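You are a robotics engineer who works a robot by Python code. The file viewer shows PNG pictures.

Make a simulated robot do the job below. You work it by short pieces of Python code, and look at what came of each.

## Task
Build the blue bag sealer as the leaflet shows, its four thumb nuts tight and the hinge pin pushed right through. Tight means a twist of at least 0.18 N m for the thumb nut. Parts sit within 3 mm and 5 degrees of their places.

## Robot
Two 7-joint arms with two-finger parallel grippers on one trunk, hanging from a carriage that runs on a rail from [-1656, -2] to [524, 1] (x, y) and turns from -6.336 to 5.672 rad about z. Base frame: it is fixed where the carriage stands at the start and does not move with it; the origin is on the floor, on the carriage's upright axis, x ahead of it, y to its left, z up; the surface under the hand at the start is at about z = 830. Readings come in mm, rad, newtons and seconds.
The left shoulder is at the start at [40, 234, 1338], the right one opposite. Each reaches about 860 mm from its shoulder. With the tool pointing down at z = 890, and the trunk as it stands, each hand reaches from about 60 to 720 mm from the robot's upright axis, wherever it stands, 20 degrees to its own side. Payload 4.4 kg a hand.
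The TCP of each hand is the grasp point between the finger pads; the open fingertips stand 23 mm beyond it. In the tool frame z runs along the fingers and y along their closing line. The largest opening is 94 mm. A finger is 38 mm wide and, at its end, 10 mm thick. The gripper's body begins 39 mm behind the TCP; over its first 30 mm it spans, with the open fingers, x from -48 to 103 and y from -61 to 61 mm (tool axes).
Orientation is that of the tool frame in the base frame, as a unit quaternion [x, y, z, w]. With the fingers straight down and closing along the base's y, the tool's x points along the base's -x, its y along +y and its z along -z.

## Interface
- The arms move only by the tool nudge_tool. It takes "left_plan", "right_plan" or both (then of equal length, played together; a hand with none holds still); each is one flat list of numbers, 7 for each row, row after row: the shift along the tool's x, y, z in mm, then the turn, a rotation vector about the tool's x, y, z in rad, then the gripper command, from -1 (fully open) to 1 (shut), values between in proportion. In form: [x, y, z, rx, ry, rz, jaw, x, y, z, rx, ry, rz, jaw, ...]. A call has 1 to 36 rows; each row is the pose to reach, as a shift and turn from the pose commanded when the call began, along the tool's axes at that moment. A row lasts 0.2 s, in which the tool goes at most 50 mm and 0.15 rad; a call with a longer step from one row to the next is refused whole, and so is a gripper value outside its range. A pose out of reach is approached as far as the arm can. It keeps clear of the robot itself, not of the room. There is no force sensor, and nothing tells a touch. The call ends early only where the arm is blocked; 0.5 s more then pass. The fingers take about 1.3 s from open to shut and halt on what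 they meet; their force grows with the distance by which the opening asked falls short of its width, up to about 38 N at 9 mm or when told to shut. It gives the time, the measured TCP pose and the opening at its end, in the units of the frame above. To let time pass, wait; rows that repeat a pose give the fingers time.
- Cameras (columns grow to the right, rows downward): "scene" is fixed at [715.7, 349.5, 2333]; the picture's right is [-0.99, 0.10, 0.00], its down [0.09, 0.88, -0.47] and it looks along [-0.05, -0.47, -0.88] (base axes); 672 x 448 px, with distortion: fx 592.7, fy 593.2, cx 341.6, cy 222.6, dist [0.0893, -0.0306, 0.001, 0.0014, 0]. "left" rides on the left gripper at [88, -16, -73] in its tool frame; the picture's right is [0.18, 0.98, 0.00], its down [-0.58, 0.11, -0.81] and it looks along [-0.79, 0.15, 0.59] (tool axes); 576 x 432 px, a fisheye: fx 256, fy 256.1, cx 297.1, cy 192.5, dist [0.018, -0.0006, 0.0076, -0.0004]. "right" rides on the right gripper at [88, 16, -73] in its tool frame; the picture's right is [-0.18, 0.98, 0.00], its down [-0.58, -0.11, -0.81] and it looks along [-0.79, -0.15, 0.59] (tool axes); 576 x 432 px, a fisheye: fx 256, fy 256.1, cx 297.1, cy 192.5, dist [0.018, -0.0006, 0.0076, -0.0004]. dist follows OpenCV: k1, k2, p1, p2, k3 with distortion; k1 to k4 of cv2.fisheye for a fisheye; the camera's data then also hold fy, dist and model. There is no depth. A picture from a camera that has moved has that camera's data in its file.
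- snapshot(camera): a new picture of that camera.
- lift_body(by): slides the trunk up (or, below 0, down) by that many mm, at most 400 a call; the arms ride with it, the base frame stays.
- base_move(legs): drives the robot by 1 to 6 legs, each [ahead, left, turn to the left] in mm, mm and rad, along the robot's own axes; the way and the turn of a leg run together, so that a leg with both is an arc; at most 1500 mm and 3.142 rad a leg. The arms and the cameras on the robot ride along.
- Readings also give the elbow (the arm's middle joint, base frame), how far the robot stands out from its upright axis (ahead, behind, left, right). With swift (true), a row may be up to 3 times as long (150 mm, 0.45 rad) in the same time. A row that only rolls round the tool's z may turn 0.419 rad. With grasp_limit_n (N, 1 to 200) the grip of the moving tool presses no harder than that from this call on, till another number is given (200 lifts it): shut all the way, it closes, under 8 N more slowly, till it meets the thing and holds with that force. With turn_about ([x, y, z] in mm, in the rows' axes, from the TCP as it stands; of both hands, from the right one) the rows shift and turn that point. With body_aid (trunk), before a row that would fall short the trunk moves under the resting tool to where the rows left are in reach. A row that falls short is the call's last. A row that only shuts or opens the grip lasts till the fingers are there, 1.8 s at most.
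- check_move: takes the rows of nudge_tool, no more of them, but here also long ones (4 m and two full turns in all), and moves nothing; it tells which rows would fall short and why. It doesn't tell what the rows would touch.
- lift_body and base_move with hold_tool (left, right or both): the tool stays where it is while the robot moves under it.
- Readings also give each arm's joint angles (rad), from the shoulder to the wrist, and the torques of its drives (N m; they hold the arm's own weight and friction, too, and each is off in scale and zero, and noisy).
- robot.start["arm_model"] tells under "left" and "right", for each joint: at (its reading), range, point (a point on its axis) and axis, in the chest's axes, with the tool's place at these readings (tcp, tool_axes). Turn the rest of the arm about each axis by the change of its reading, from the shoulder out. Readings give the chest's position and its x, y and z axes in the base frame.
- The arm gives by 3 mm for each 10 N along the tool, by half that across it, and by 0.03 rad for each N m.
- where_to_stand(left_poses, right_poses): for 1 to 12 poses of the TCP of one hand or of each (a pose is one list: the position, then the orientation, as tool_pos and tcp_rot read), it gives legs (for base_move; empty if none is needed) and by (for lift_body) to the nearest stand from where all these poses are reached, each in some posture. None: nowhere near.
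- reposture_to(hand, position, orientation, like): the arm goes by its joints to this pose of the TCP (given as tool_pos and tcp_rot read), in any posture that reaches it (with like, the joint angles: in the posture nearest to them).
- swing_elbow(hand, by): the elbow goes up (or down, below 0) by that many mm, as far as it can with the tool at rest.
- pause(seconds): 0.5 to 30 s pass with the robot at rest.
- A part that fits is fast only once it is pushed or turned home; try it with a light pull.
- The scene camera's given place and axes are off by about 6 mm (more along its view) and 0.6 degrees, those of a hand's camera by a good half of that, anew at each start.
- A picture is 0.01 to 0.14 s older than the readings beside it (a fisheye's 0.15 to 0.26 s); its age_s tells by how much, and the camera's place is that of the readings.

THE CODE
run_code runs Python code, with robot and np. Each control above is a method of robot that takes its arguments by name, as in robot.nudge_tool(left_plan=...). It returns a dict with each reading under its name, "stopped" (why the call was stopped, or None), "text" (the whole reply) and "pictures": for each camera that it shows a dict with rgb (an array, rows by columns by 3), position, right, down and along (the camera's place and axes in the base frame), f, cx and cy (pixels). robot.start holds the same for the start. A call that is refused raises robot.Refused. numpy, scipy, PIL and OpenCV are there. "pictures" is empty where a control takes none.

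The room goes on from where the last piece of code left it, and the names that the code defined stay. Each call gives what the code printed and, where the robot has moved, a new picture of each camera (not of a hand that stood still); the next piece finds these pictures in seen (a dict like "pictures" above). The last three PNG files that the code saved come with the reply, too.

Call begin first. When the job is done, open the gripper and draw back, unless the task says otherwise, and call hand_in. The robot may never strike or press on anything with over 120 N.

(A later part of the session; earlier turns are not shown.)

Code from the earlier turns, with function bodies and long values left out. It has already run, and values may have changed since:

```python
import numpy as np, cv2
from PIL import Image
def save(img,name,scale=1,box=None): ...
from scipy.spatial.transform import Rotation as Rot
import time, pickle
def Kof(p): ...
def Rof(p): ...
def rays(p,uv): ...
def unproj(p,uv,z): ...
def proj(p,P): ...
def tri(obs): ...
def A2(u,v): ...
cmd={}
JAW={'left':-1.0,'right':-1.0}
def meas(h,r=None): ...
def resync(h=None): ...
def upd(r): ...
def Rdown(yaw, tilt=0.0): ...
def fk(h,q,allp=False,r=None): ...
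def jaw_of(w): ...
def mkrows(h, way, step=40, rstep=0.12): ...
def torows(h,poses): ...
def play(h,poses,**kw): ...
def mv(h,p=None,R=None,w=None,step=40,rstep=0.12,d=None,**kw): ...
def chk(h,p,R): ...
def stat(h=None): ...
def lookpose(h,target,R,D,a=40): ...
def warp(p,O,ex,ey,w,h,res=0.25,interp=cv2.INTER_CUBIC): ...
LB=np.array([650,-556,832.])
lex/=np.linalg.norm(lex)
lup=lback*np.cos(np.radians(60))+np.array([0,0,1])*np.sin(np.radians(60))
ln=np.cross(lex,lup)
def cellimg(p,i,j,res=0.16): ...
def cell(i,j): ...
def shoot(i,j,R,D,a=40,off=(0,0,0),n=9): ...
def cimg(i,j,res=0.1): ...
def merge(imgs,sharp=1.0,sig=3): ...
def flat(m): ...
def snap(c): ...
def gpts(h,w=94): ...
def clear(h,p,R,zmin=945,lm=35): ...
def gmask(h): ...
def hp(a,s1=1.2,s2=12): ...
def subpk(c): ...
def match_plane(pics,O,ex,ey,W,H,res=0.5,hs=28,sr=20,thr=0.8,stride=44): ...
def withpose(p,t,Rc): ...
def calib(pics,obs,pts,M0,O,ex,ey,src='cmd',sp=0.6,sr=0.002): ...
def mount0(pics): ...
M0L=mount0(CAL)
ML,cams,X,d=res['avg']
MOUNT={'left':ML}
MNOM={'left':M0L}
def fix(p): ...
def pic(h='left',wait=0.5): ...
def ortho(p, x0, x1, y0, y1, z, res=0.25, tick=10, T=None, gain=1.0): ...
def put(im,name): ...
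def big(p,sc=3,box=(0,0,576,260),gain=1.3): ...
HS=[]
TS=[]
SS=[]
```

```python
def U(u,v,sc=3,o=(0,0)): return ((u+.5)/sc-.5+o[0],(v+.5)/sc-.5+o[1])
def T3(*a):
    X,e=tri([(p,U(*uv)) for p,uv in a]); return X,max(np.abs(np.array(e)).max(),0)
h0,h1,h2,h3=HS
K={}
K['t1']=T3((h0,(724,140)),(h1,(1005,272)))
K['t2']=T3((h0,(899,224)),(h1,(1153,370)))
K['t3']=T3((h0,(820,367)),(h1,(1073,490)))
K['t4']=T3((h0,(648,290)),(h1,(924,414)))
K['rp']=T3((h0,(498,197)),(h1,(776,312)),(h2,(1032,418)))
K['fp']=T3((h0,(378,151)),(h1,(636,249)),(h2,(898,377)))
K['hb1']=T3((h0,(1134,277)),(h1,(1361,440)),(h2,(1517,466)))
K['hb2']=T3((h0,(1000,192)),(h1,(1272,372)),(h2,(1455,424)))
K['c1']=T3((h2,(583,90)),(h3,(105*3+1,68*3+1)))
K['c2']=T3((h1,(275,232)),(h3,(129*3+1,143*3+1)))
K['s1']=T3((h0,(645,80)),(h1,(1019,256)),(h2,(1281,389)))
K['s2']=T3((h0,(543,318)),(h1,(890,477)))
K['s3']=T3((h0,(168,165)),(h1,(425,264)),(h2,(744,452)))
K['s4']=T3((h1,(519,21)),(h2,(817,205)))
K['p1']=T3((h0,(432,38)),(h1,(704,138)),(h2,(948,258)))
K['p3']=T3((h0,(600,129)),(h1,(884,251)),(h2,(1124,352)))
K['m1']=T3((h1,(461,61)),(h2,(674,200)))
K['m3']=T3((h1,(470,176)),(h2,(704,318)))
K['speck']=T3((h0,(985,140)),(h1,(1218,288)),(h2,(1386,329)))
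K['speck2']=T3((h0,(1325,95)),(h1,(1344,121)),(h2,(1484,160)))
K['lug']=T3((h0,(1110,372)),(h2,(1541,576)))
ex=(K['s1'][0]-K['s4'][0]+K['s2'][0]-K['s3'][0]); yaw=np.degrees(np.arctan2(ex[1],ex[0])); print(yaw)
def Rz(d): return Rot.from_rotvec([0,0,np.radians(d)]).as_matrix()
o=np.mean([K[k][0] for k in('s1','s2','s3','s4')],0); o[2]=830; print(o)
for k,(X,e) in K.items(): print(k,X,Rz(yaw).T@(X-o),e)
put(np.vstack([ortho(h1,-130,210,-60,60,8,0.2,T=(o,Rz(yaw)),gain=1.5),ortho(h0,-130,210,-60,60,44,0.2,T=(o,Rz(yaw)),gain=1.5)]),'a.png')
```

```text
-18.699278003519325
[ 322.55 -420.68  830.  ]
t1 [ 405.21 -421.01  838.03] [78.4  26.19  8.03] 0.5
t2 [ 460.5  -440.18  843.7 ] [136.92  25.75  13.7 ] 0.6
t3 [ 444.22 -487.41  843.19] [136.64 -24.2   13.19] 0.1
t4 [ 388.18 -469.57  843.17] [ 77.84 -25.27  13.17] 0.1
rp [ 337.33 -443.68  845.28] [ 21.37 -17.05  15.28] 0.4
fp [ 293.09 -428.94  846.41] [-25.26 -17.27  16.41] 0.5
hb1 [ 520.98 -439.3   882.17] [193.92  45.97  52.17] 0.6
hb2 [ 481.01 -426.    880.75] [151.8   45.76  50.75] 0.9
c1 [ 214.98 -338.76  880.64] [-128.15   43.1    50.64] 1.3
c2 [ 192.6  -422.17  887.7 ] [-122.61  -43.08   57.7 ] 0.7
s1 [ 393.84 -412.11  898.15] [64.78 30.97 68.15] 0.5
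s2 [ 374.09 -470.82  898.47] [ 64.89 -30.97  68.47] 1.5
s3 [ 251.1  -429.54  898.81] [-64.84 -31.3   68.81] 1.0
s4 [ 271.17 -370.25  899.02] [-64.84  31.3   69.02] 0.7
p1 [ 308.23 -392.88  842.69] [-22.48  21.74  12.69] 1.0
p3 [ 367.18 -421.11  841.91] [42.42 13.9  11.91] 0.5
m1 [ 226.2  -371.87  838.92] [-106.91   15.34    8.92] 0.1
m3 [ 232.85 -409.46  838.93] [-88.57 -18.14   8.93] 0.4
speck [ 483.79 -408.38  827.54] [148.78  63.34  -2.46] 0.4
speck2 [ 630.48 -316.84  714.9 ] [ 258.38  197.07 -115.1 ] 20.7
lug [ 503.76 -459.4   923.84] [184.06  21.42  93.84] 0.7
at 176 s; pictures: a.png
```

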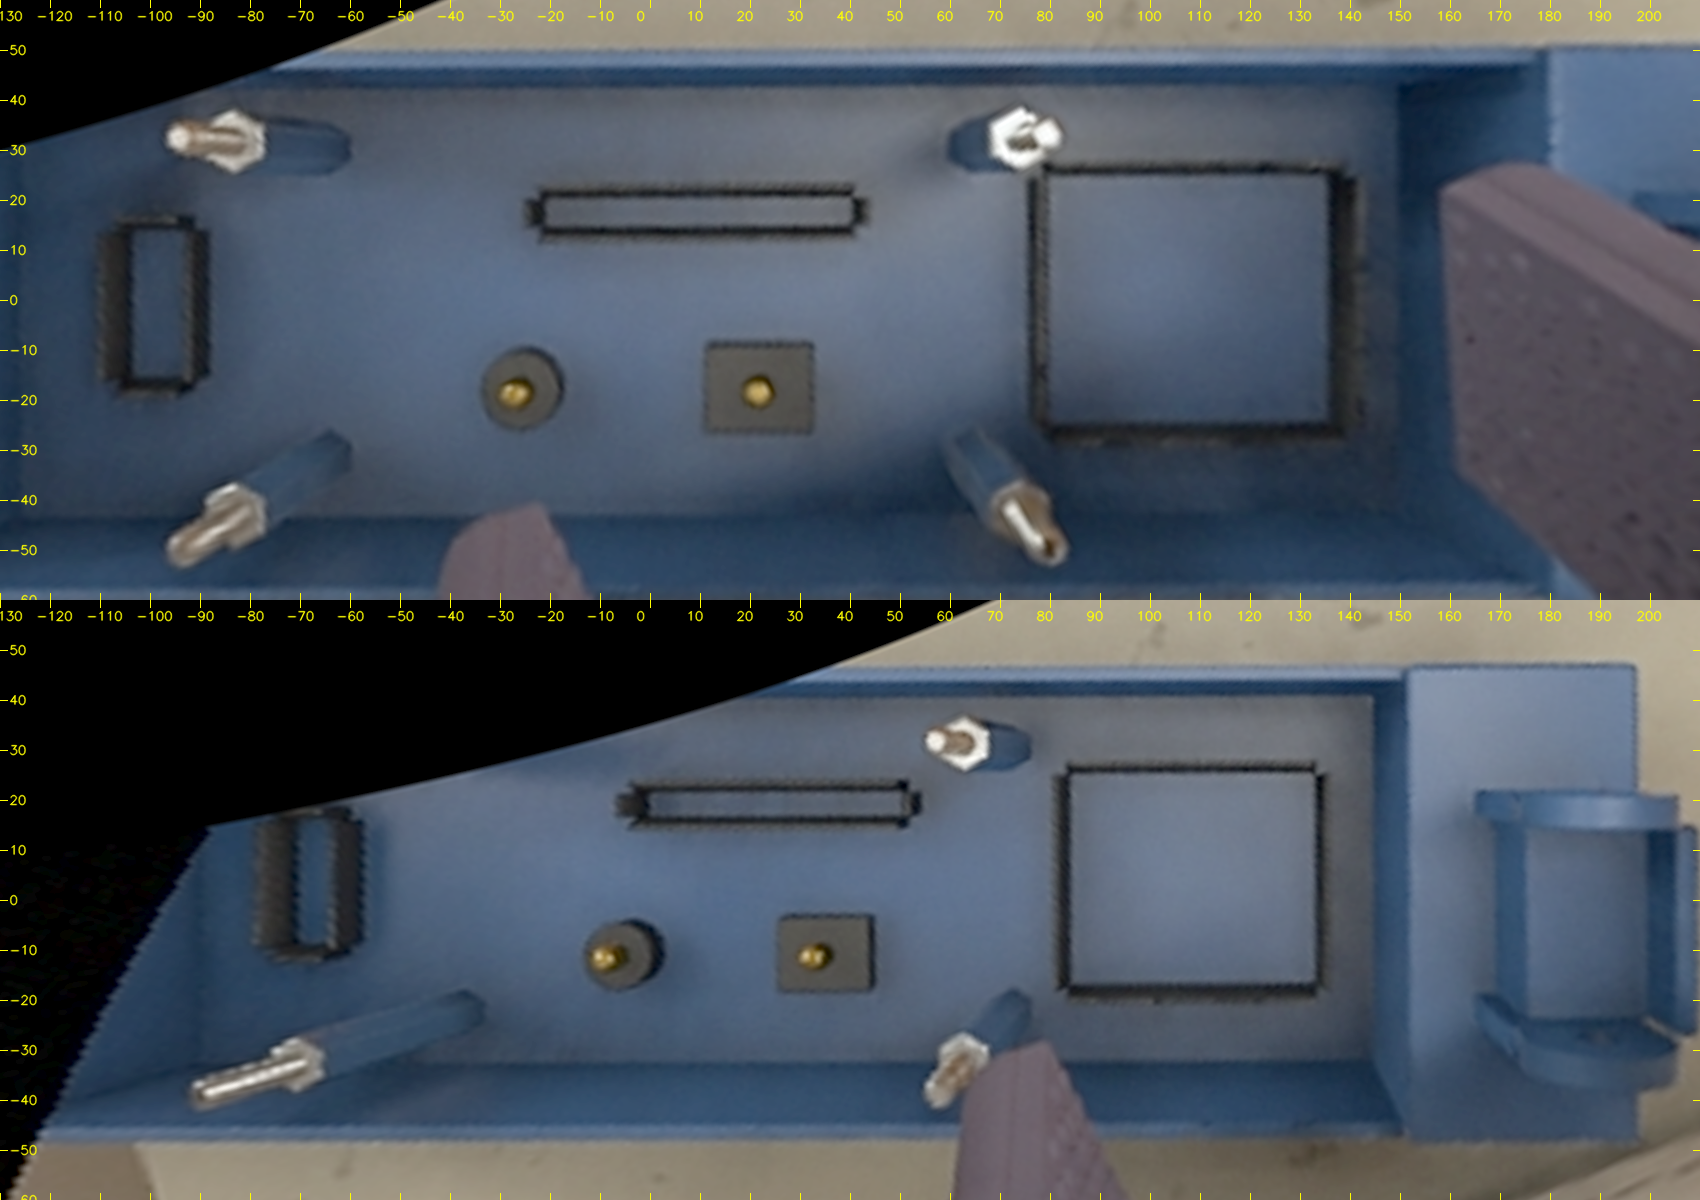

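```python
lib=r'''
def pose_of(P):
    return np.array([P['x'],P['y'],P['z']]), Rz(P['yaw'])@Rot.from_rotvec(np.radians([P.get('rx',0),P.get('ry',0),0])).as_matrix()
AX={'x':np.array([1.,0,0]),'y':np.array([0,1.,0]),'z':np.array([0,0,1.])}
def basis(a):
    a=AX[a]; u=np.roll(a,1); return a,u,np.cross(a,u)
def samples(prims,C,ns=None,ds=3.0):
    # returns points, tangents, counts; C camera in object frame
    X=[];Tn=[];cnt=[]; k=[0]
    def N(L,mn=2):
        n=ns[k[0]] if ns is not None else max(mn,int(L/ds)); k[0]+=1; cnt.append(n); return n
    def seg(a,b):
        a=np.array(a,float); b=np.array(b,float); L=np.linalg.norm(b-a); n=N(L,3)
        m=min(0.25,1.2/max(L,1e-6)); f=np.linspace(m,1-m,n)[:,None]
        X.append(a+(b-a)*f); Tn.append(np.tile((b-a)/max(L,1e-9),(n,1)))
    def circ(c,ax,r,a0=0,a1=360):
        a,u,v=basis(ax); n=N(np.radians(a1-a0)*r*1.5,10); t=np.radians(a0+(a1-a0)*(np.arange(n)+.5)/n)[:,None]
        X.append(np.array(c)+r*(np.cos(t)*u+np.sin(t)*v)); Tn.append(-np.sin(t)*u+np.cos(t)*v)
    for pr in prims:
        ty=pr[0]
        if ty=='box':
            x0,x1,y0,y1,z0,z1=pr[1:7]; fl=pr[7] if len(pr)>7 else 'tbv'
            c=[(x0,y0),(x1,y0),(x1,y1),(x0,y1)]
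            for i in range(4):
                a,b=c[i],c[(i+1)%4]
                if 't' in fl: seg((*a,z1),(*b,z1))
                if 'b' in fl: seg((*a,z0),(*b,z0))
                if 'v' in fl: seg((*a,z0),(*a,z1))
        elif ty=='seg': seg(pr[1],pr[2])
        elif ty=='rect':
            x0,x1,y0,y1,z=pr[1:6]; c=[(x0,y0),(x1,y0),(x1,y1),(x0,y1)]
            for i in range(4): seg((*c[i],z),(*c[(i+1)%4],z))
        elif ty=='circ': circ(*pr[1:])
        elif ty=='cyl':
            c,ax,r,h=np.array(pr[1],float),pr[2],pr[3],pr[4]; fl=pr[5] if len(pr)>5 else 'tbv'; a=AX[ax]
            if 't' in fl: circ(c+a*h,ax,r)
            if 'b' in fl: circ(c,ax,r)
            if 'v' in fl:
                d=C-c; d=d-(d@a)*a; D=max(np.linalg.norm(d),1e-6); d/=D; n=np.cross(a,d); cs=min(r/D,1); sn=np.sqrt(1-cs*cs)
                for sg in(-1,1):
                    q=c+r*(cs*d+sg*sn*n); seg(q,q+a*h)
    if not X: return np.zeros((0,3)),np.zeros((0,3)),cnt
    return np.vstack(X),np.vstack(Tn),cnt
def occluded(prims,X,C,eps=0.12):
    D=C-X; L=np.linalg.norm(D,axis=1)[:,None]; D=D/L; D=np.where(abs(D)<1e-9,1e-9,D); oc=np.zeros(len(X),bool)
    for pr in prims:
        if pr[0]=='box':
            lo=np.array(pr[1:7:2])+eps; hi=np.array(pr[2:7:2])-eps
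            t0=(lo-X)/D; t1=(hi-X)/D
            a=np.minimum(t0,t1).max(1); b=np.maximum(t0,t1).min(1)
            oc|=(b>a)&(b>0)&(a<L[:,0])
        elif pr[0]=='cyl':
            c,ax,r,h=np.array(pr[1],float),AX[pr[2]],pr[3]-eps,pr[4]
            Y=X-c; ya=Y@ax; da=D@ax; Yp=Y-ya[:,None]*ax; Dp=D-da[:,None]*ax
            A=(Dp*Dp).sum(1)+1e-12; B=(Yp*Dp).sum(1); Cc=(Yp*Yp).sum(1)-r*r; ds=B*B-A*Cc; sq=np.sqrt(np.maximum(ds,0))
            t0=(eps-ya)/da; t1=(h-eps-ya)/da
            a=np.maximum((-B-sq)/A,np.minimum(t0,t1)); b=np.minimum((-B+sq)/A,np.maximum(t0,t1))
            oc|=(ds>0)&(b>a)&(b>0)&(a<L[:,0])
    return oc
def toolof(p):
    h=p['cam']; Rt=Rof(p)@MOUNT[h][1].T; return p['position']-Rt@MOUNT[h][0],Rt
def fingermask(p,dil=2):
    h=p['cam']; m=np.ones((432,576),np.uint8)*255; t,Rt=toolof(p); w=p['w']
    for sy in (-1,1):
        P=[]
        for x in np.linspace(-19.3,19.3,5):
            for z,th in FPROF:
                P+=[(x,sy*(w/2-0.3),z),(x,sy*(w/2+th),z)]
        uv=proj(p,t+np.array(P)@Rt.T)
        cv2.fillConvexPoly(m,cv2.convexHull(np.round(uv).astype(np.int32)),0)
    poly=[(120,432),(122,190),(160,205),(375,223),(456,215),(470,432)] if h=='left' else [(125,432),(135,215),(220,222),(440,200),(465,190),(465,432)]
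    cv2.fillPoly(m,[np.array(poly)],0)
    yy,xx=np.mgrid[:432,:576]; m[np.hypot(xx-297,yy-192.5)>288]=0
    m[:1]=0; m[:,:1]=0; m[:,-1:]=0; m[-1:]=0
    return cv2.erode(m,np.ones((2*dil+1,2*dil+1),np.uint8))
def dcam(p,d):
    return withpose(p,p['position']+d[:3],Rot.from_rotvec(np.radians(d[3:])).as_matrix()@Rof(p))
def objpose(ob,P,p):
    o,R=pose_of(P)
    if ob.get('held'):   # pose given in the down-tool frame (x, -y, -z of the tool)
        t,Rt=toolof(p); F=Rt@np.diag([1.,-1,-1]); return t+F@o,F@R
    if ob.get('on') is not None:
        o2,R2=pose_of(ob['on']['P']); return o2+R2@o,R2@R
    return o,R
def visible(obs,k,p,mask,ds):
    ob=obs[k]; o,R=objpose(ob,ob['P'],p); C=R.T@(p['position']-o)
    X,Tn,cnt=samples(ob['f'](ob['P']),C,ds=ds); W=o+X@R.T
    uv=proj(p,W); ok=(uv[:,0]>0)&(uv[:,0]<575)&(uv[:,1]>0)&(uv[:,1]<431)
    iu=np.clip(np.round(uv).astype(int),0,[575,431]); ok&=mask[iu[:,1],iu[:,0]]>0
    for j,o2 in enumerate(obs):
        oo,RR=objpose(o2,o2['P'],p); ok&=~occluded(o2['f'](o2['P']),(W-oo)@RR,RR.T@(p['position']-oo),0.12 if j==k else -0.9)
    tv=proj(p,W+0.3*Tn@R.T)-uv; tl=np.linalg.norm(tv,axis=1); ok&=tl>0.06
    tv/=np.maximum(tl,1e-9)[:,None]
    return uv,tv,ok,cnt
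def findedge(img,uv,tv,rg,gmin):
    nv=np.c_[-tv[:,1],tv[:,0]]; s=np.arange(-rg-1,rg+1.01,0.25); acc=0
    for a in (-1.5,-0.75,0,0.75,1.5):
        q=(uv[:,None]+s[None,:,None]*nv[:,None]+a*tv[:,None]).astype(np.float32)
        acc=acc+cv2.remap(img,q[...,0],q[...,1],cv2.INTER_CUBIC)/5
    g=np.linalg.norm(acc[:,4:]-acc[:,:-4],axis=2); s=s[2:-2]
    pk=(g[:,1:-1]>=g[:,:-2])&(g[:,1:-1]>g[:,2:])
    sc=np.where(pk,g[:,1:-1]*np.exp(-0.5*(s[1:-1]/(0.7*rg))**2),0); i=sc.argmax(1)+1; r=np.arange(len(i))
    a,b,c=g[r,i-1],g[r,i],g[r,i+1]; d=s[i]+0.25*0.5*(a-c)/np.minimum(a-2*b+c,-1e-6)
    w=np.where((sc.max(1)>0)&(b>gmin),np.minimum(1,b/(3*gmin)),0)
    return uv+d[:,None]*nv,nv,w
def fit(obs,pics,freecam=True,rgs=(5,4,3,2,1.5,1.5),sp=1.0,sr=0.08,ds=2.5,gmin=4,verbose=True):
    # obs: list of dict(f,P,free={name:prior sd},held,on,use)
    keys=[(k,n) for k,ob in enumerate(obs) for n in ob.get('free',{})]
    x0=np.array([obs[k]['P'][n] for k,n in keys],float); sd=np.array([obs[k]['free'][n] for k,n in keys],float)
    nk=len(keys); nc=len(pics) if freecam else 0
    x0=np.r_[x0,np.zeros(6*nc)]; sd=np.r_[sd,([sp]*3+[sr]*3)*nc]; x=x0.copy()
    imgs=[(255*(p['rgb'].astype(np.float32)/255)**0.8) for p in pics]; masks=[fingermask(p) for p in pics]
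    def setx(x):
        for (k,n),v in zip(keys,x): obs[k]['P'][n]=float(v)
    def cam(x,i): return dcam(pics[i],x[nk+6*i:nk+6*i+6]) if freecam else pics[i]
    for rg in rgs:
        setx(x); M=[]
        for i in range(len(pics)):
            p=cam(x,i)
            for k,ob in enumerate(obs):
                if not ob.get('use',True): continue
                uv,tv,ok,cnt=visible(obs,k,p,masks[i],ob.get('ds',ds))
                if ok.sum()<2: continue
                e,nv,w=findedge(imgs[i],uv[ok],tv[ok],rg,gmin); M.append((i,k,cnt,ok,e,nv,w))
        def r1(x,m):
            i,k,cnt,ok,e,nv,w=m; p=cam(x,i); ob=obs[k]; o,R=objpose(ob,ob['P'],p)
            X=samples(ob['f'](ob['P']),R.T@(p['position']-o),cnt)[0][ok]
            return ((proj(p,o+X@R.T)-e)*nv).sum(1)
        r0=[r1(x,m) for m in M]; J=[np.zeros((len(a),len(x))) for a in r0]
        for j in range(len(x)):
            y=x.copy(); y[j]+=0.01; setx(y)
            for mi,m in enumerate(M):
                if j>=nk and (j-nk)//6!=m[0]: continue
                if j<nk and keys[j][0]!=m[1] and obs[m[1]].get('on') is not obs[keys[j][0]]: continue
                J[mi][:,j]=(r1(y,m)-r0[mi])/0.01
        setx(x); r=np.concatenate(r0); J=np.vstack(J); w0=np.concatenate([m[6] for m in M]); dx=np.zeros(len(x))
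        for it in range(6):
            e=r+J@dx; w=w0/(1+(e/max(0.3,rg/4))**2)/0.6**2
            A=J.T@(J*w[:,None])+np.diag(1/sd**2); dx=-np.linalg.solve(A,J.T@(w*r)+(x-x0)/sd**2)
        x=x+dx
    setx(x); cov=np.sqrt(np.diag(np.linalg.inv(A))); e=r+J@dx
    if verbose:
        print('fit n=%d med=%.2f'%((w0>0).sum(),np.median(abs(e[w0>0]))),' '.join('%s=%.2f(%.2f)'%(n,v,c) for (k,n),v,c in zip(keys,x,cov)))
        if freecam and verbose>1:
            for i in range(nc): print('  cam',i,x[nk+6*i:nk+6*i+6])
    return [cam(x,i) for i in range(len(pics))]
def overlay(obs,p,sc=3,box=(0,0,576,260),gain=1.4):
    im=np.ascontiguousarray(big(p,sc,box,gain)); m=fingermask(p,0)
    for k in range(len(obs)):
        uv,tv,ok,_=visible(obs,k,p,m,1.6)
        for u,v in uv[ok]:
            cv2.circle(im,(int(round(((u-box[0]+.5)*sc-.5)*8)),int(round(((v-box[1]+.5)*sc-.5)*8))),9,[(255,255,0),(255,0,255),(0,255,0),(0,255,255),(255,80,0)][k%5],-1,cv2.LINE_AA,3)
    return im
def boxat(p,X,hw=70,hh=50):
    u,v=proj(p,X)[0]; x0=int(np.clip(u-hw,0,576-2*hw)); y0=int(np.clip(v-hh,0,432-2*hh)); return (x0,y0,x0+2*hw,y0+2*hh)
'''
exec(lib)
FPROF=[(23.3,10.3),(2,12),(0,16),(-39,19)]
def f_house(P):
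    g=lambda n:P[n]; w=P['w']; wi=w-P['tw']; fl=P['fl']; h=P['h']
    pr=[('box',P['x0'],P['xb'],wi,w,0,h,''),('box',P['x0'],P['xb'],-w,-wi,0,h,''),('box',P['x0'],P['x0']+P['tw'],-w,w,0,h,''),
        ('rect',P['x0'],P['xb'],-w,w,h),('seg',(P['x0'],w,0),(P['x0'],w,h)),('seg',(P['x0'],-w,0),(P['x0'],-w,h)),
        ('rect',P['x0']+P['tw'],P['xb'],-wi,wi,fl),('rect',P['x0'],P['x1'],-w,w,P['zb']),
        ('box',P['x0'],P['x1'],-w,w,0,fl,''),
        ('box',P['xb'],P['x1'],-w,w,0,P['hb'],'tv')]
    for sx in(-1,1):
        for sy in(-1,1):
            pr+=[('cyl',(sx*P['sx'],sy*P['sy'],fl),'z',4.6,h-fl,''),('cyl',(sx*P['sx'],sy*P['sy'],h),'z',P['sr'],P['sh']-h-2,'v')]
    pr+=[('box',P['rx0']-P['rw'],P['rx0']+P['rw'],P['ry0']-P['rd'],P['ry0']+P['rd'],fl,P['rh'],'t'),('cyl',(P['fx'],P['fy'],fl),'z',P['fr'],P['rh']-fl,'t')]
    pr+=[('box',P['lx']-14,P['lx']+17,-21,21,P['hb'],96,'')]
    return pr
HP=dict(x=322.55,y=-420.68,z=829,yaw=-18.7,rx=0,ry=0,x0=-127,xb=151.8,x1=194,w=45.5,tw=2.5,h=49,hb=52.5,fl=4,zb=0,sx=65,sy=31,sr=2.5,sh=69.5,rx0=21.4,ry0=-17,rw=10.5,rd=9,rh=9,fx=-25.2,fy=-17.2,fr=7.5,lx=178)
HO=dict(f=f_house,P=HP,free={n:3 for n in HP if n not in('rx','ry','zb','sh','lx','tw')})
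HSf=fit([HO],HS,verbose=2)
put(np.vstack([overlay([HO],HSf[0]),overlay([HO],HSf[1])]),'a.png'); put(np.vstack([overlay([HO],HSf[2]),overlay([HO],HSf[3])]),'b.png')
```

```text
fit n=2411 med=0.20 x=320.71(0.56) y=-421.14(0.56) z=833.23(1.27) yaw=-18.40(0.04) x0=-126.82(0.64) xb=151.06(0.75) x1=194.26(0.96) w=45.11(0.22) h=47.80(0.32) hb=51.04(0.35) fl=4.21(0.22) sx=66.22(0.34) sy=31.94(0.17) sr=0.72(0.06) rx0=23.16(0.18) ry0=-17.19(0.14) rw=11.41(0.11) rd=9.37(0.10) rh=5.05(0.32) fx=-23.74(0.19) fy=-17.12(0.15) fr=8.44(0.09)
  cam 0 [-0.82 -1.44 -1.81  0.09 -0.05  0.06]
  cam 1 [ 0.27 -0.6  -0.8  -0.05  0.09  0.01]
  cam 2 [ 0.6   1.72  3.09 -0.06  0.24 -0.17]
  cam 3 [ 0.16  0.37 -0.96  0.18 -0.03  0.14]
at 176 s; pictures: a.png, b.png
```

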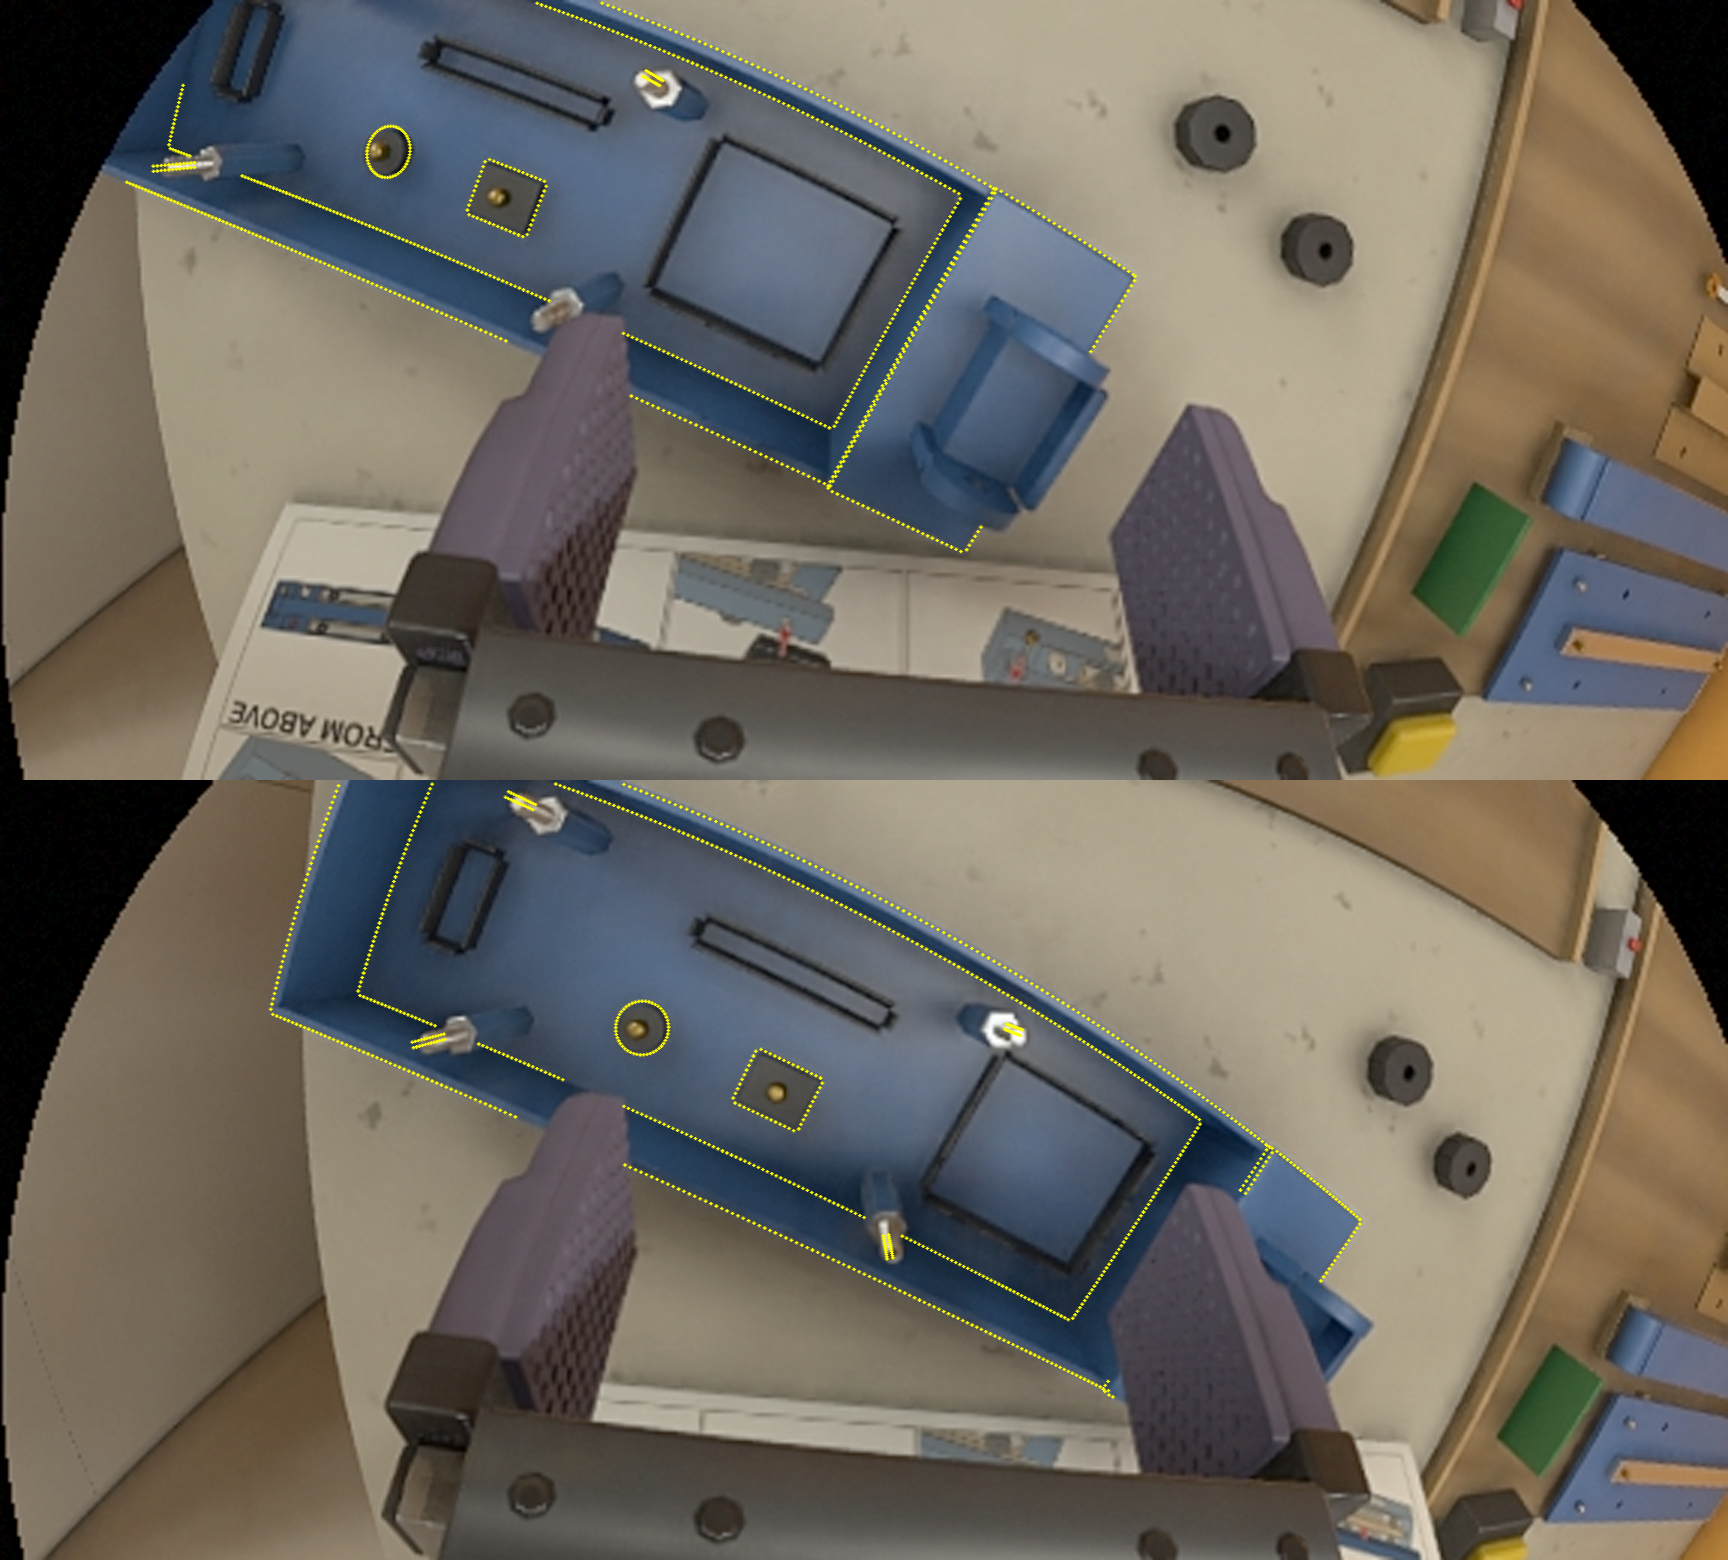

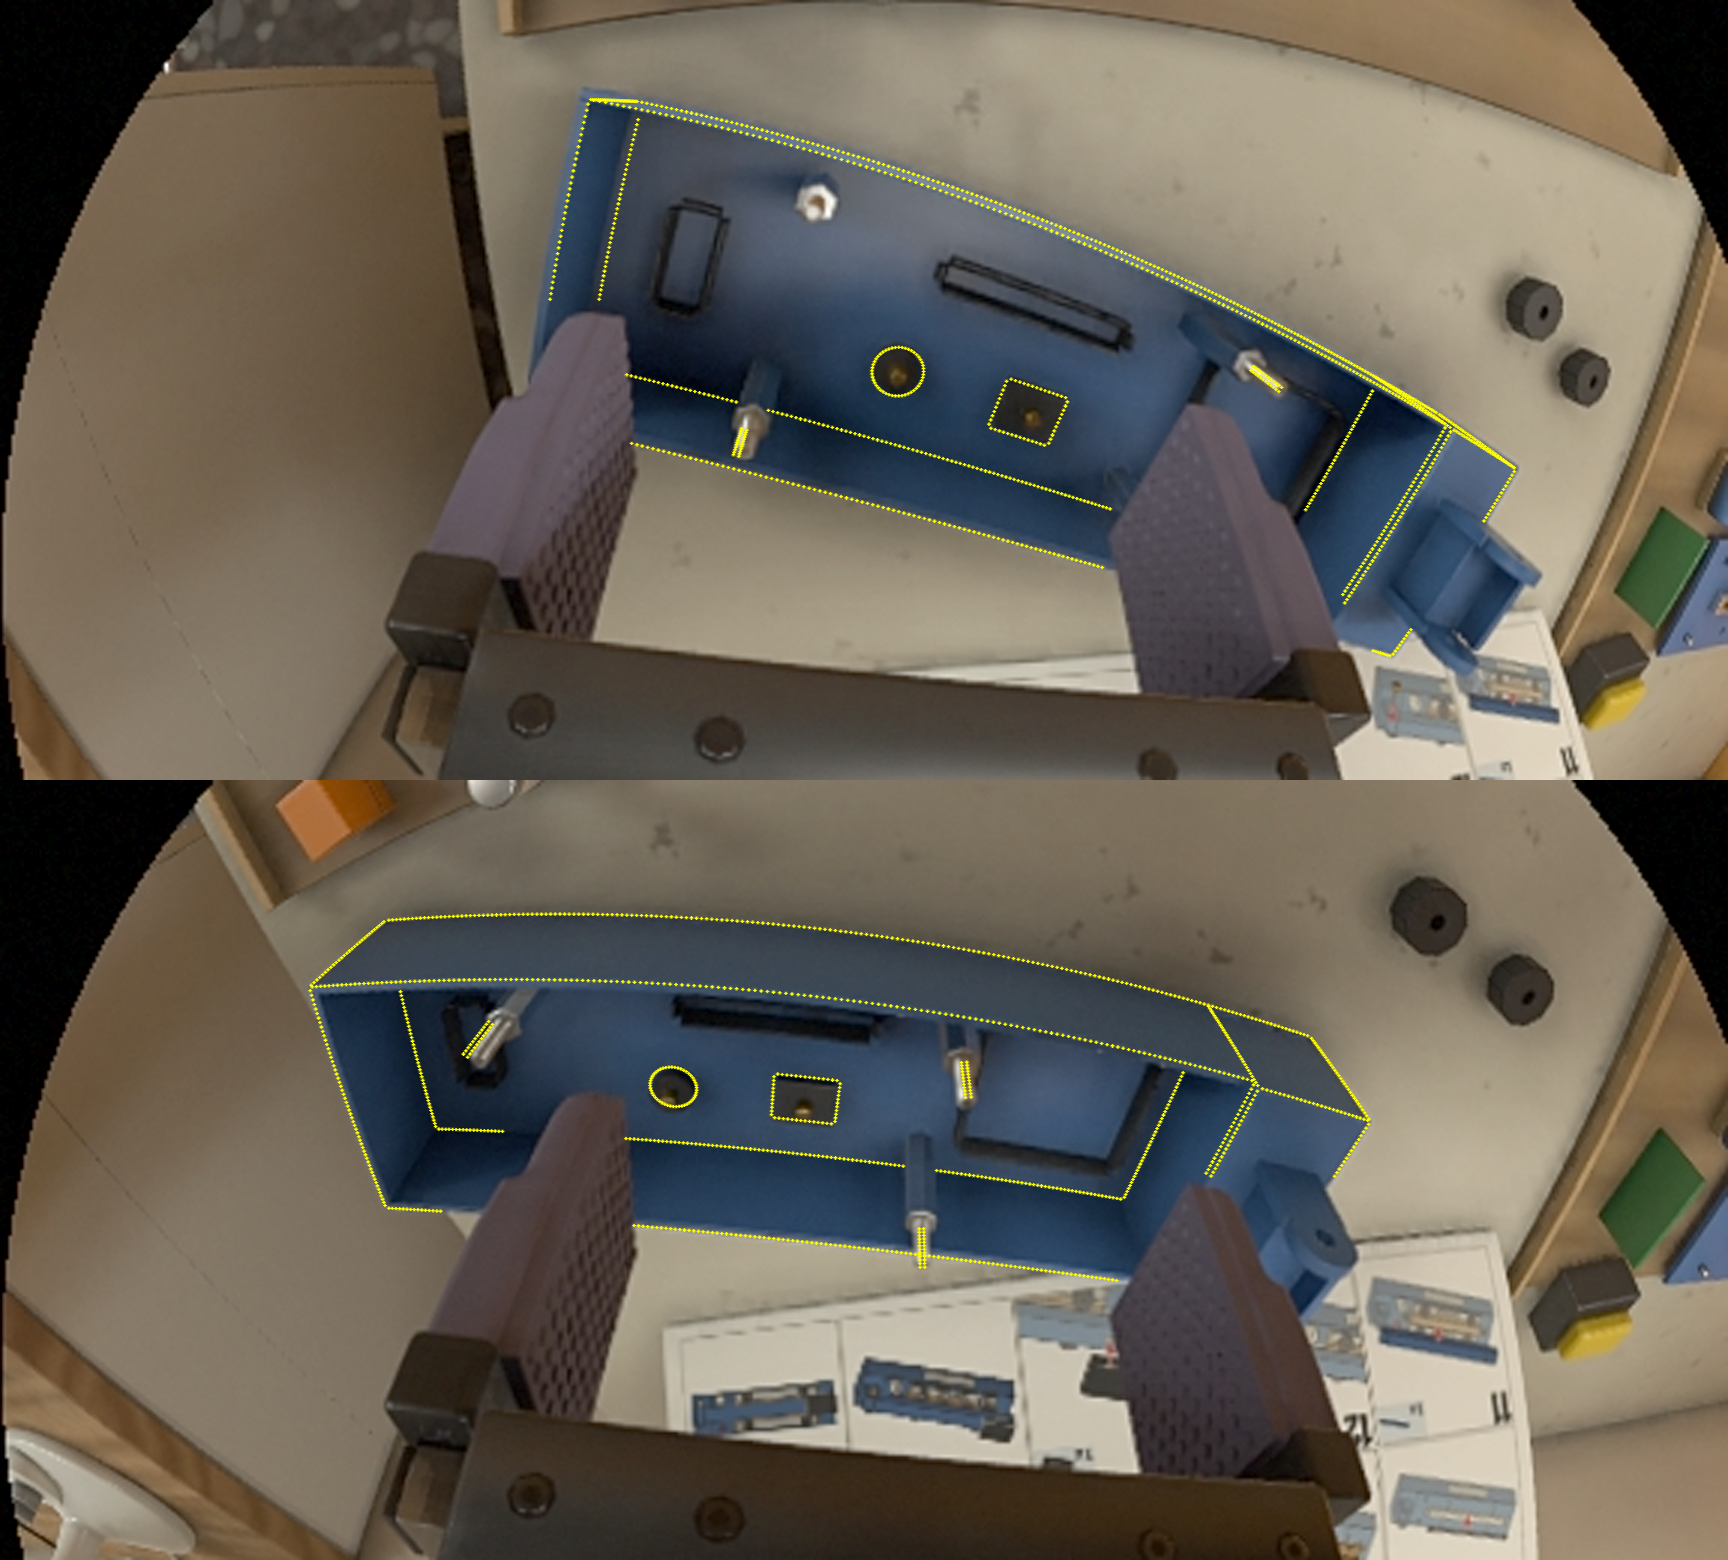

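```python
def H2W(x,y,z): o,R=pose_of(HP); return o+R@np.array([x,y,z],float)
def goto(h,p,R,zmin=935,**kw):
    ps=mkrows(h,[(p,R,JAW[h])])
    if not all(clear(h,a,b,zmin,20) for a,b,_ in ps[1:] or ps): print('path not clear',p); return False
    if len(ps)<=36:
        t=robot.check_move(**{h+'_plan':torows(h,ps)})['text']
        if not t.startswith('every row'): print('no reach',t[:300]); return False
    r=play(h,ps,**kw); return not r['stopped']
mv('left',d=[0,0,30])
for tg,yaw,tl,D in (((-90,0,10),-160,10,230),((0,0,10),-150,10,235),((100,0,10),-150,15,240),((130,0,10),-108,20,240),((90,0,10),-50,10,240),((-10,0,10),-40,10,235),((-90,0,10),-50,15,225),((-90,0,10),-108,20,220)):
    Rk=Rdown(yaw,tl); p=lookpose('left',H2W(*tg),Rk,D,32)
    if goto('left',p,Rk,930): HS.append(pic())
print(len(HS)); stat()
put(np.vstack([np.hstack([big(p,1.5) for p in HS[i:i+2]]) for i in range(4,len(HS)-1,2)]),'a.png')
```

```text
no reach left hand would fall short: row 3, 4 (row 3: the arm would meet the other arm; short by 33.0 mm and 0.035 rad; the last pose is in reach with the trunk moved by 150.0 mm; with body_aid the robot looks for a place from which the rows are in reach)
STOPPED: stopped in row 2 (right hand): the arm was blocked; the commanded pose is now the measured one
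time_s: 188.4
left_tool_pos: [252.7, -411.4, 958.3]
left_tcp_rot: [0.404, 0.894, 0.054, -0.183]
left_width: 93.8
left_joint angles: [1.03, 0.045, -1.428, 1.482, 1.323, -1.386, 2.089]
left_joint torques: [20.83, -9.9, 7.63, 6.12, 0.72, 0.73, 0.14]
left_elbow: [614.2, -362.6, 1109.0]
right_tool_pos: [129.4, -371.3, 1093.0]
right_tcp_rot: [0.701, 0.713, -0.005, -0.024]
right_width: 93.3
right_joint angles: [0.965, 1.025, -1.004, 2.316, -1.765, 1.843, -1.984]
right_joint torques: [14.12, 2.18, 7.55, 1.91, -0.06, -1.45, 0.22]
right_elbow: [-147.3, -224.2, 1188.6]
left joints allow a turn about the 
path not clear [ 226.45 -404.31  959.08]
9
left p [ 252.7 -411.4  958.3] dp [0. 0. 0.] drot(deg,base) [0. 0. 0.] w 93.8 q [1.03, 0.04, -1.43, 1.48, 1.32, -1.39, 2.09] elb [614.2, -362.6, 1109.0]
right p [ 129.4 -371.3 1093. ] dp [-13.1   6.6   2.4] drot(deg,base) [1.55 2.34 1.54] w 93.3 q [0.96, 1.02, -1.0, 2.32, -1.76, 1.84, -1.98] elb [-147.3, -224.2, 1188.6]
at 189 s; pictures: scene, right, left, a.png
```

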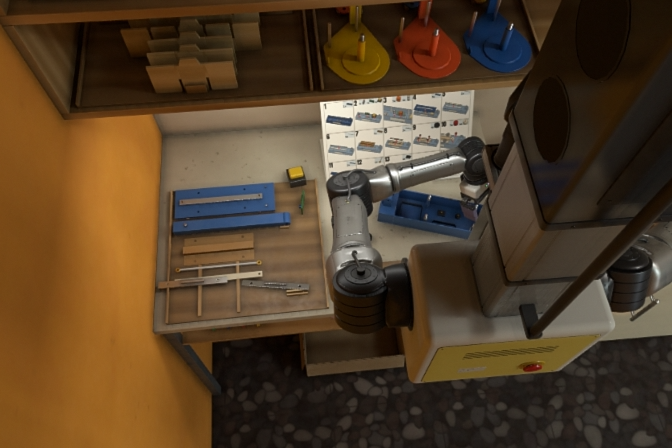

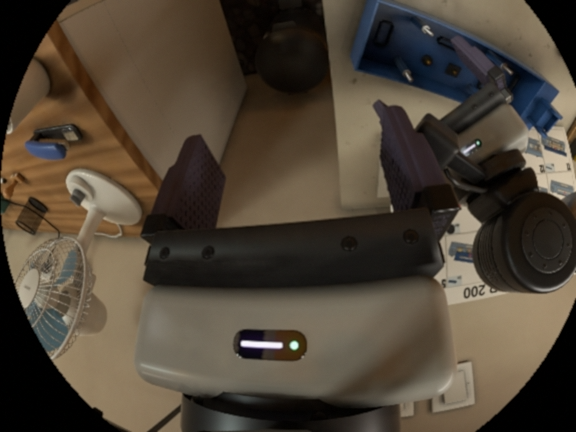

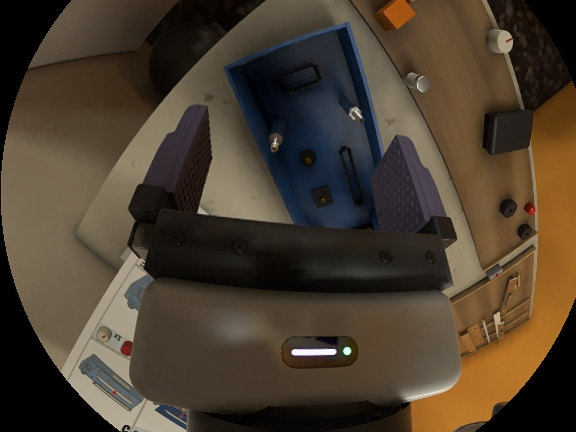

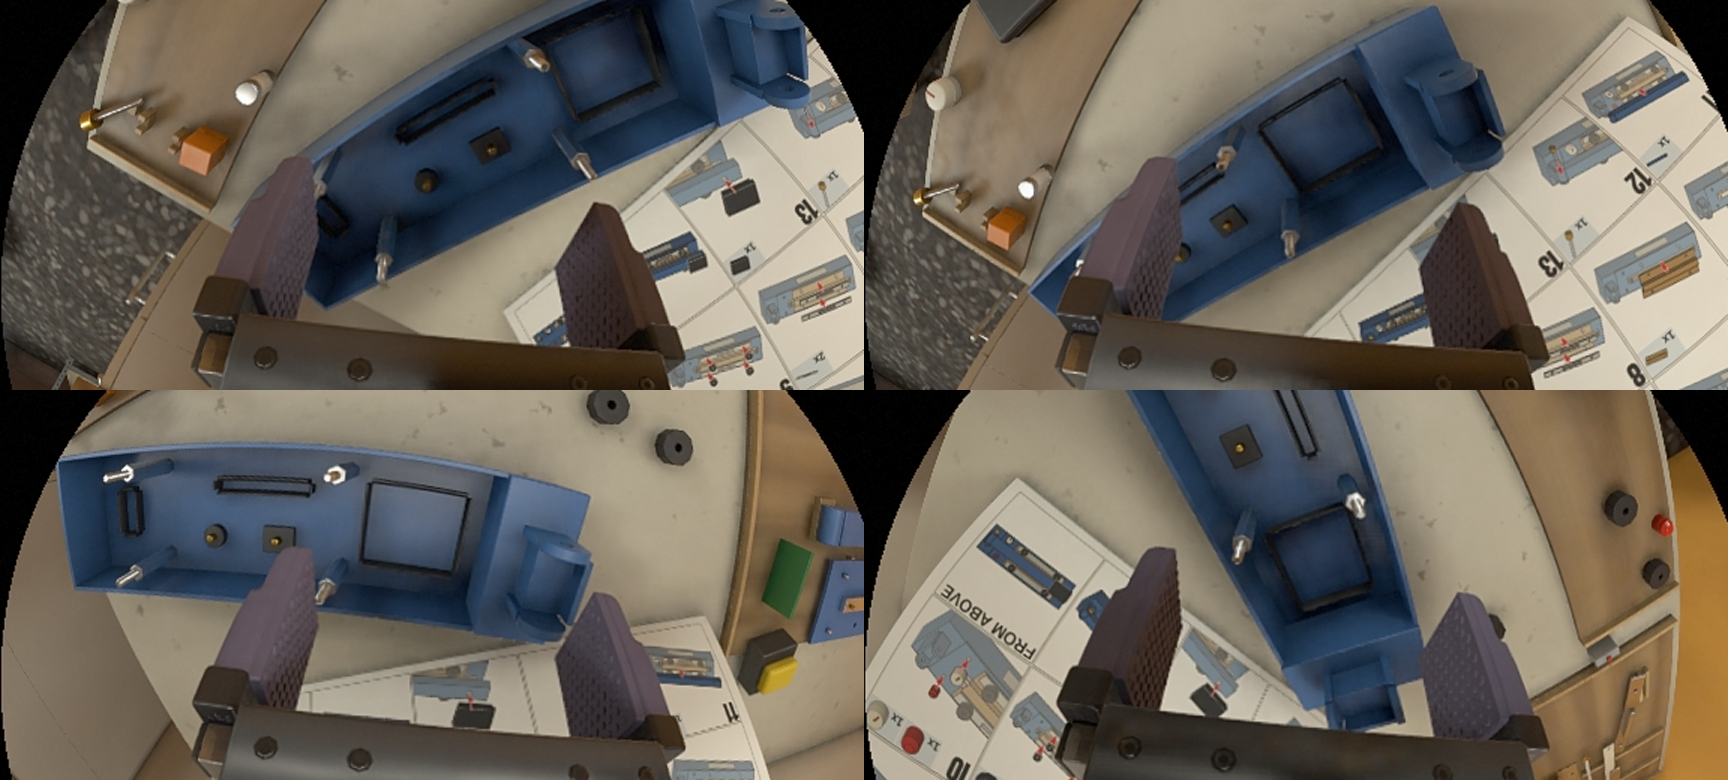

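```python
resync()
r=mv('left',d=[70,0,0],step=20); stat()
r=mv('left',[380,-400,990],Rdown(-90,10)); resync('right')
print(chk('right',[0,-300,1090],Rdown(-90)))
r=mv('right',[0,-300,1090],Rdown(-90)); stat()
def clear(h,p,R,zmin=945,lm=35):
    W=p+gpts(h)@R.T
    ok=W[:,2].min()>zmin and W[:,2].max()<1380 and W[:,1].min()>-760 and W[:,0].max()<1135 and W[:,0].min()>-120
    a=(W-LB)@lex; u=(W-LB)@lup; n=(W-LB)@ln
    ok&=not np.any((a>-30)&(a<450)&(u<330)&(n<lm))
    o='right' if h=='left' else 'left'; W2=cmd[o][0]+gpts(o)@cmd[o][1].T
    ok&=np.linalg.norm(W[:,None]-W2[None],axis=2).min()>55
    return bool(ok)
for tg,yaw,tl,D in (((-90,0,10),-50,10,235),((-90,0,10),-108,15,235)):
    Rk=Rdown(yaw,tl); p=lookpose('left',H2W(*tg),Rk,D,32)
    if goto('left',p,Rk,925): HS.append(pic())
print(len(HS)); stat()
```

```text
left p [ 321.  -409.2  964.5] dp [-1.7  2.2  6.2] drot(deg,base) [-1.18 -2.53 -0.17] w 93.8 q [1.03, 0.22, -1.42, 1.66, 1.32, -1.43, 2.11] elb [675.9, -364.9, 1108.2]
right p [ 129.8 -371.2 1093. ] dp [0.4 0.1 0. ] drot(deg,base) [-0.25 -0.24 -0.65] w 87.0 q [0.96, 1.02, -1.0, 2.32, -1.77, 1.84, -1.97] elb [-145.7, -223.7, 1191.0]
every row is in reach
left p [ 375.7 -397.4  997.2] dp [-4.3  2.6  7.2] drot(deg,base) [-1.24 -2.26 -0.2 ] w 93.8 q [1.2, 0.26, -1.55, 1.81, 1.36, -1.63, 1.56] elb [694.0, -386.0, 1164.3]
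right p [   0.5 -299.4 1088.6] dp [ 0.5  0.6 -1.4] drot(deg,base) [-0.32 -0.16  0.08] w 93.6 q [0.77, 1.61, -0.95, 2.42, -1.69, 1.43, -2.32] elb [-212.9, -55.4, 1302.7]
11
left p [ 226.2 -387.5  973. ] dp [-3.35  2.67 -1.15] drot(deg,base) [-1.41 -2.53  0.07] w 93.8 q [1.18, -0.18, -1.59, 1.31, 1.4, -1.66, 1.21] elb [527.6, -375.2, 1157.3]
right p [   0.  -299.5 1088.5] dp [ 0.   0.5 -1.5] drot(deg,base) [-0.24 -0.08 -0.  ] w 93.6 q [0.77, 1.61, -0.95, 2.42, -1.69, 1.43, -2.32] elb [-214.6, -57.8, 1302.0]
at 198 s; pictures: scene, right, left
```

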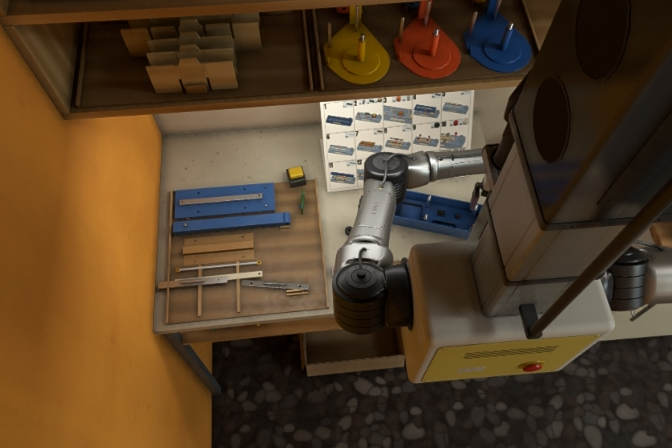

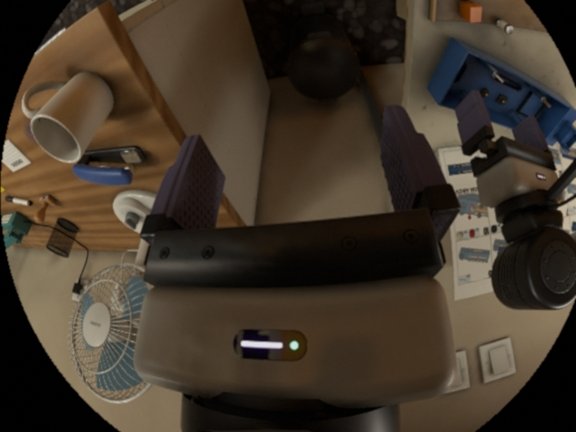

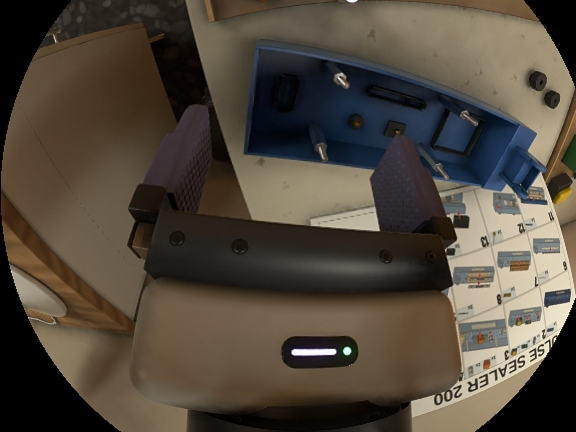

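```python
resync()
def f_house(P):
    w=P['w']; wi=w-P['tw']; fl=P['fl']; h=P['h']; xi=P['x0']+P['tw']
    pr=[('box',P['x0'],P['xb'],wi,w,0,h,''),('box',P['x0'],P['xb'],-w,-wi,0,h,''),('box',P['x0'],xi,-w,w,0,h,''),
        ('seg',(P['x0'],w,0),(P['x0'],w,h)),('seg',(P['x0'],-w,0),(P['x0'],-w,h)),
        ('seg',(P['x0'],-w,h),(P['x0'],w,h)),('seg',(xi,-wi,h),(xi,wi,h)),
        ('rect',xi,P['xb'],-wi,wi,fl),('rect',P['x0'],P['x1'],-w,w,P['zb']),
        ('box',P['x0'],P['x1'],-w,w,0,fl,''),
        ('box',P['xb'],P['x1'],-w,w,0,P['hb'],'t'),('seg',(P['x1'],w,0),(P['x1'],w,P['hb'])),('seg',(P['x1'],-w,0),(P['x1'],-w,P['hb']))]
    for sy in(-1,1):
        pr+=[('seg',(P['x0'],sy*w,h),(P['xb'],sy*w,h)),('seg',(xi,sy*wi,h),(P['xb'],sy*wi,h))]
        for sx in(-1,1):
            pr+=[('cyl',(sx*P['sx'],sy*P['sy'],fl),'z',5.2,h-fl,''),('cyl',(sx*P['sx'],sy*P['sy'],h+2),'z',P['sr'],P['sh']-h-5,'v')]
    pr+=[('box',P['rx0']-P['rw'],P['rx0']+P['rw'],P['ry0']-P['rd'],P['ry0']+P['rd'],fl,P['rh'],'tb'),('cyl',(P['fx'],P['fy'],fl),'z',P['fr'],P['rh']-fl,'tb')]
    pr+=[('box',P['lx']-16,P['lx']+19,-22,22,P['hb'],99,'')]
    return pr
HP.update(x=322.3,y=-420.9,z=830,yaw=-18.5,x0=-128,xb=151,x1=193,w=45,tw=2.5,h=48,hb=51,fl=3,sx=65,sy=31,sr=2.5,rh=8,rx0=22,ry0=-17,rw=11,rd=9,fx=-25,fy=-17,fr=8,lx=176,sh=69)
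HO=dict(f=f_house,P=HP,free={n:2 for n in('x','y','z','yaw')})
t0=time.time()
HSf=fit([HO],HS,rgs=(4,3,2),ds=5)
HO['free']={n:3 for n in HP if n not in('zb','sh','lx','sr')}
HSf=fit([HO],HS,rgs=(3,3,2,2,1.5,1.5,1.2,1.2),verbose=2,ds=4); print(time.time()-t0)
put(np.vstack([overlay([HO],HSf[6]),overlay([HO],HSf[4])]),'a.png'); put(np.vstack([overlay([HO],HSf[2]),overlay([HO],HSf[9])]),'b.png')
```

```text
fit n=4002 med=0.29 x=321.53(0.31) y=-420.12(0.31) z=833.92(0.30) yaw=-18.49(0.03)
fit n=4969 med=0.15 x=321.97(0.33) y=-420.87(0.35) z=833.78(0.75) yaw=-18.53(0.03) rx=-0.14(0.04) ry=0.06(0.04) x0=-128.70(0.36) xb=149.49(0.42) x1=193.25(0.55) w=45.49(0.13) tw=2.87(0.02) h=47.29(0.26) hb=50.59(0.29) fl=4.23(0.23) sx=64.47(0.19) sy=30.55(0.10) rx0=21.78(0.12) ry0=-17.31(0.09) rw=11.12(0.08) rd=9.32(0.07) rh=5.18(0.27) fx=-24.80(0.13) fy=-17.04(0.09) fr=8.03(0.06)
  cam 0 [-0.85 -0.55 -0.7   0.02 -0.01 -0.04]
  cam 1 [-0.39 -0.22 -0.28  0.01  0.01 -0.07]
  cam 2 [ 0.16 -0.29  0.47  0.06 -0.05 -0.04]
  cam 3 [ 0.47  1.93 -0.64  0.02 -0.01  0.04]
  cam 4 [ 0.73  1.42  0.63 -0.06  0.03  0.  ]
  cam 5 [ 0.76  1.07 -0.34 -0.03 -0.02 -0.02]
  cam 6 [-0.49  0.27  0.96  0.06  0.04 -0.05]
  cam 7 [-0.75 -0.48 -0.72 -0.01 -0.02  0.05]
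  cam 8 [-0.41 -1.32  0.24 -0.02  0.01  0.09]
  cam 9 [ 0.31 -1.85  0.04  0.01  0.02  0.03]
  cam 10 [ 0.41  0.13  0.36 -0.07 -0.02 -0.05]
7.798717737197876
at 198 s; pictures: a.png, b.png
```

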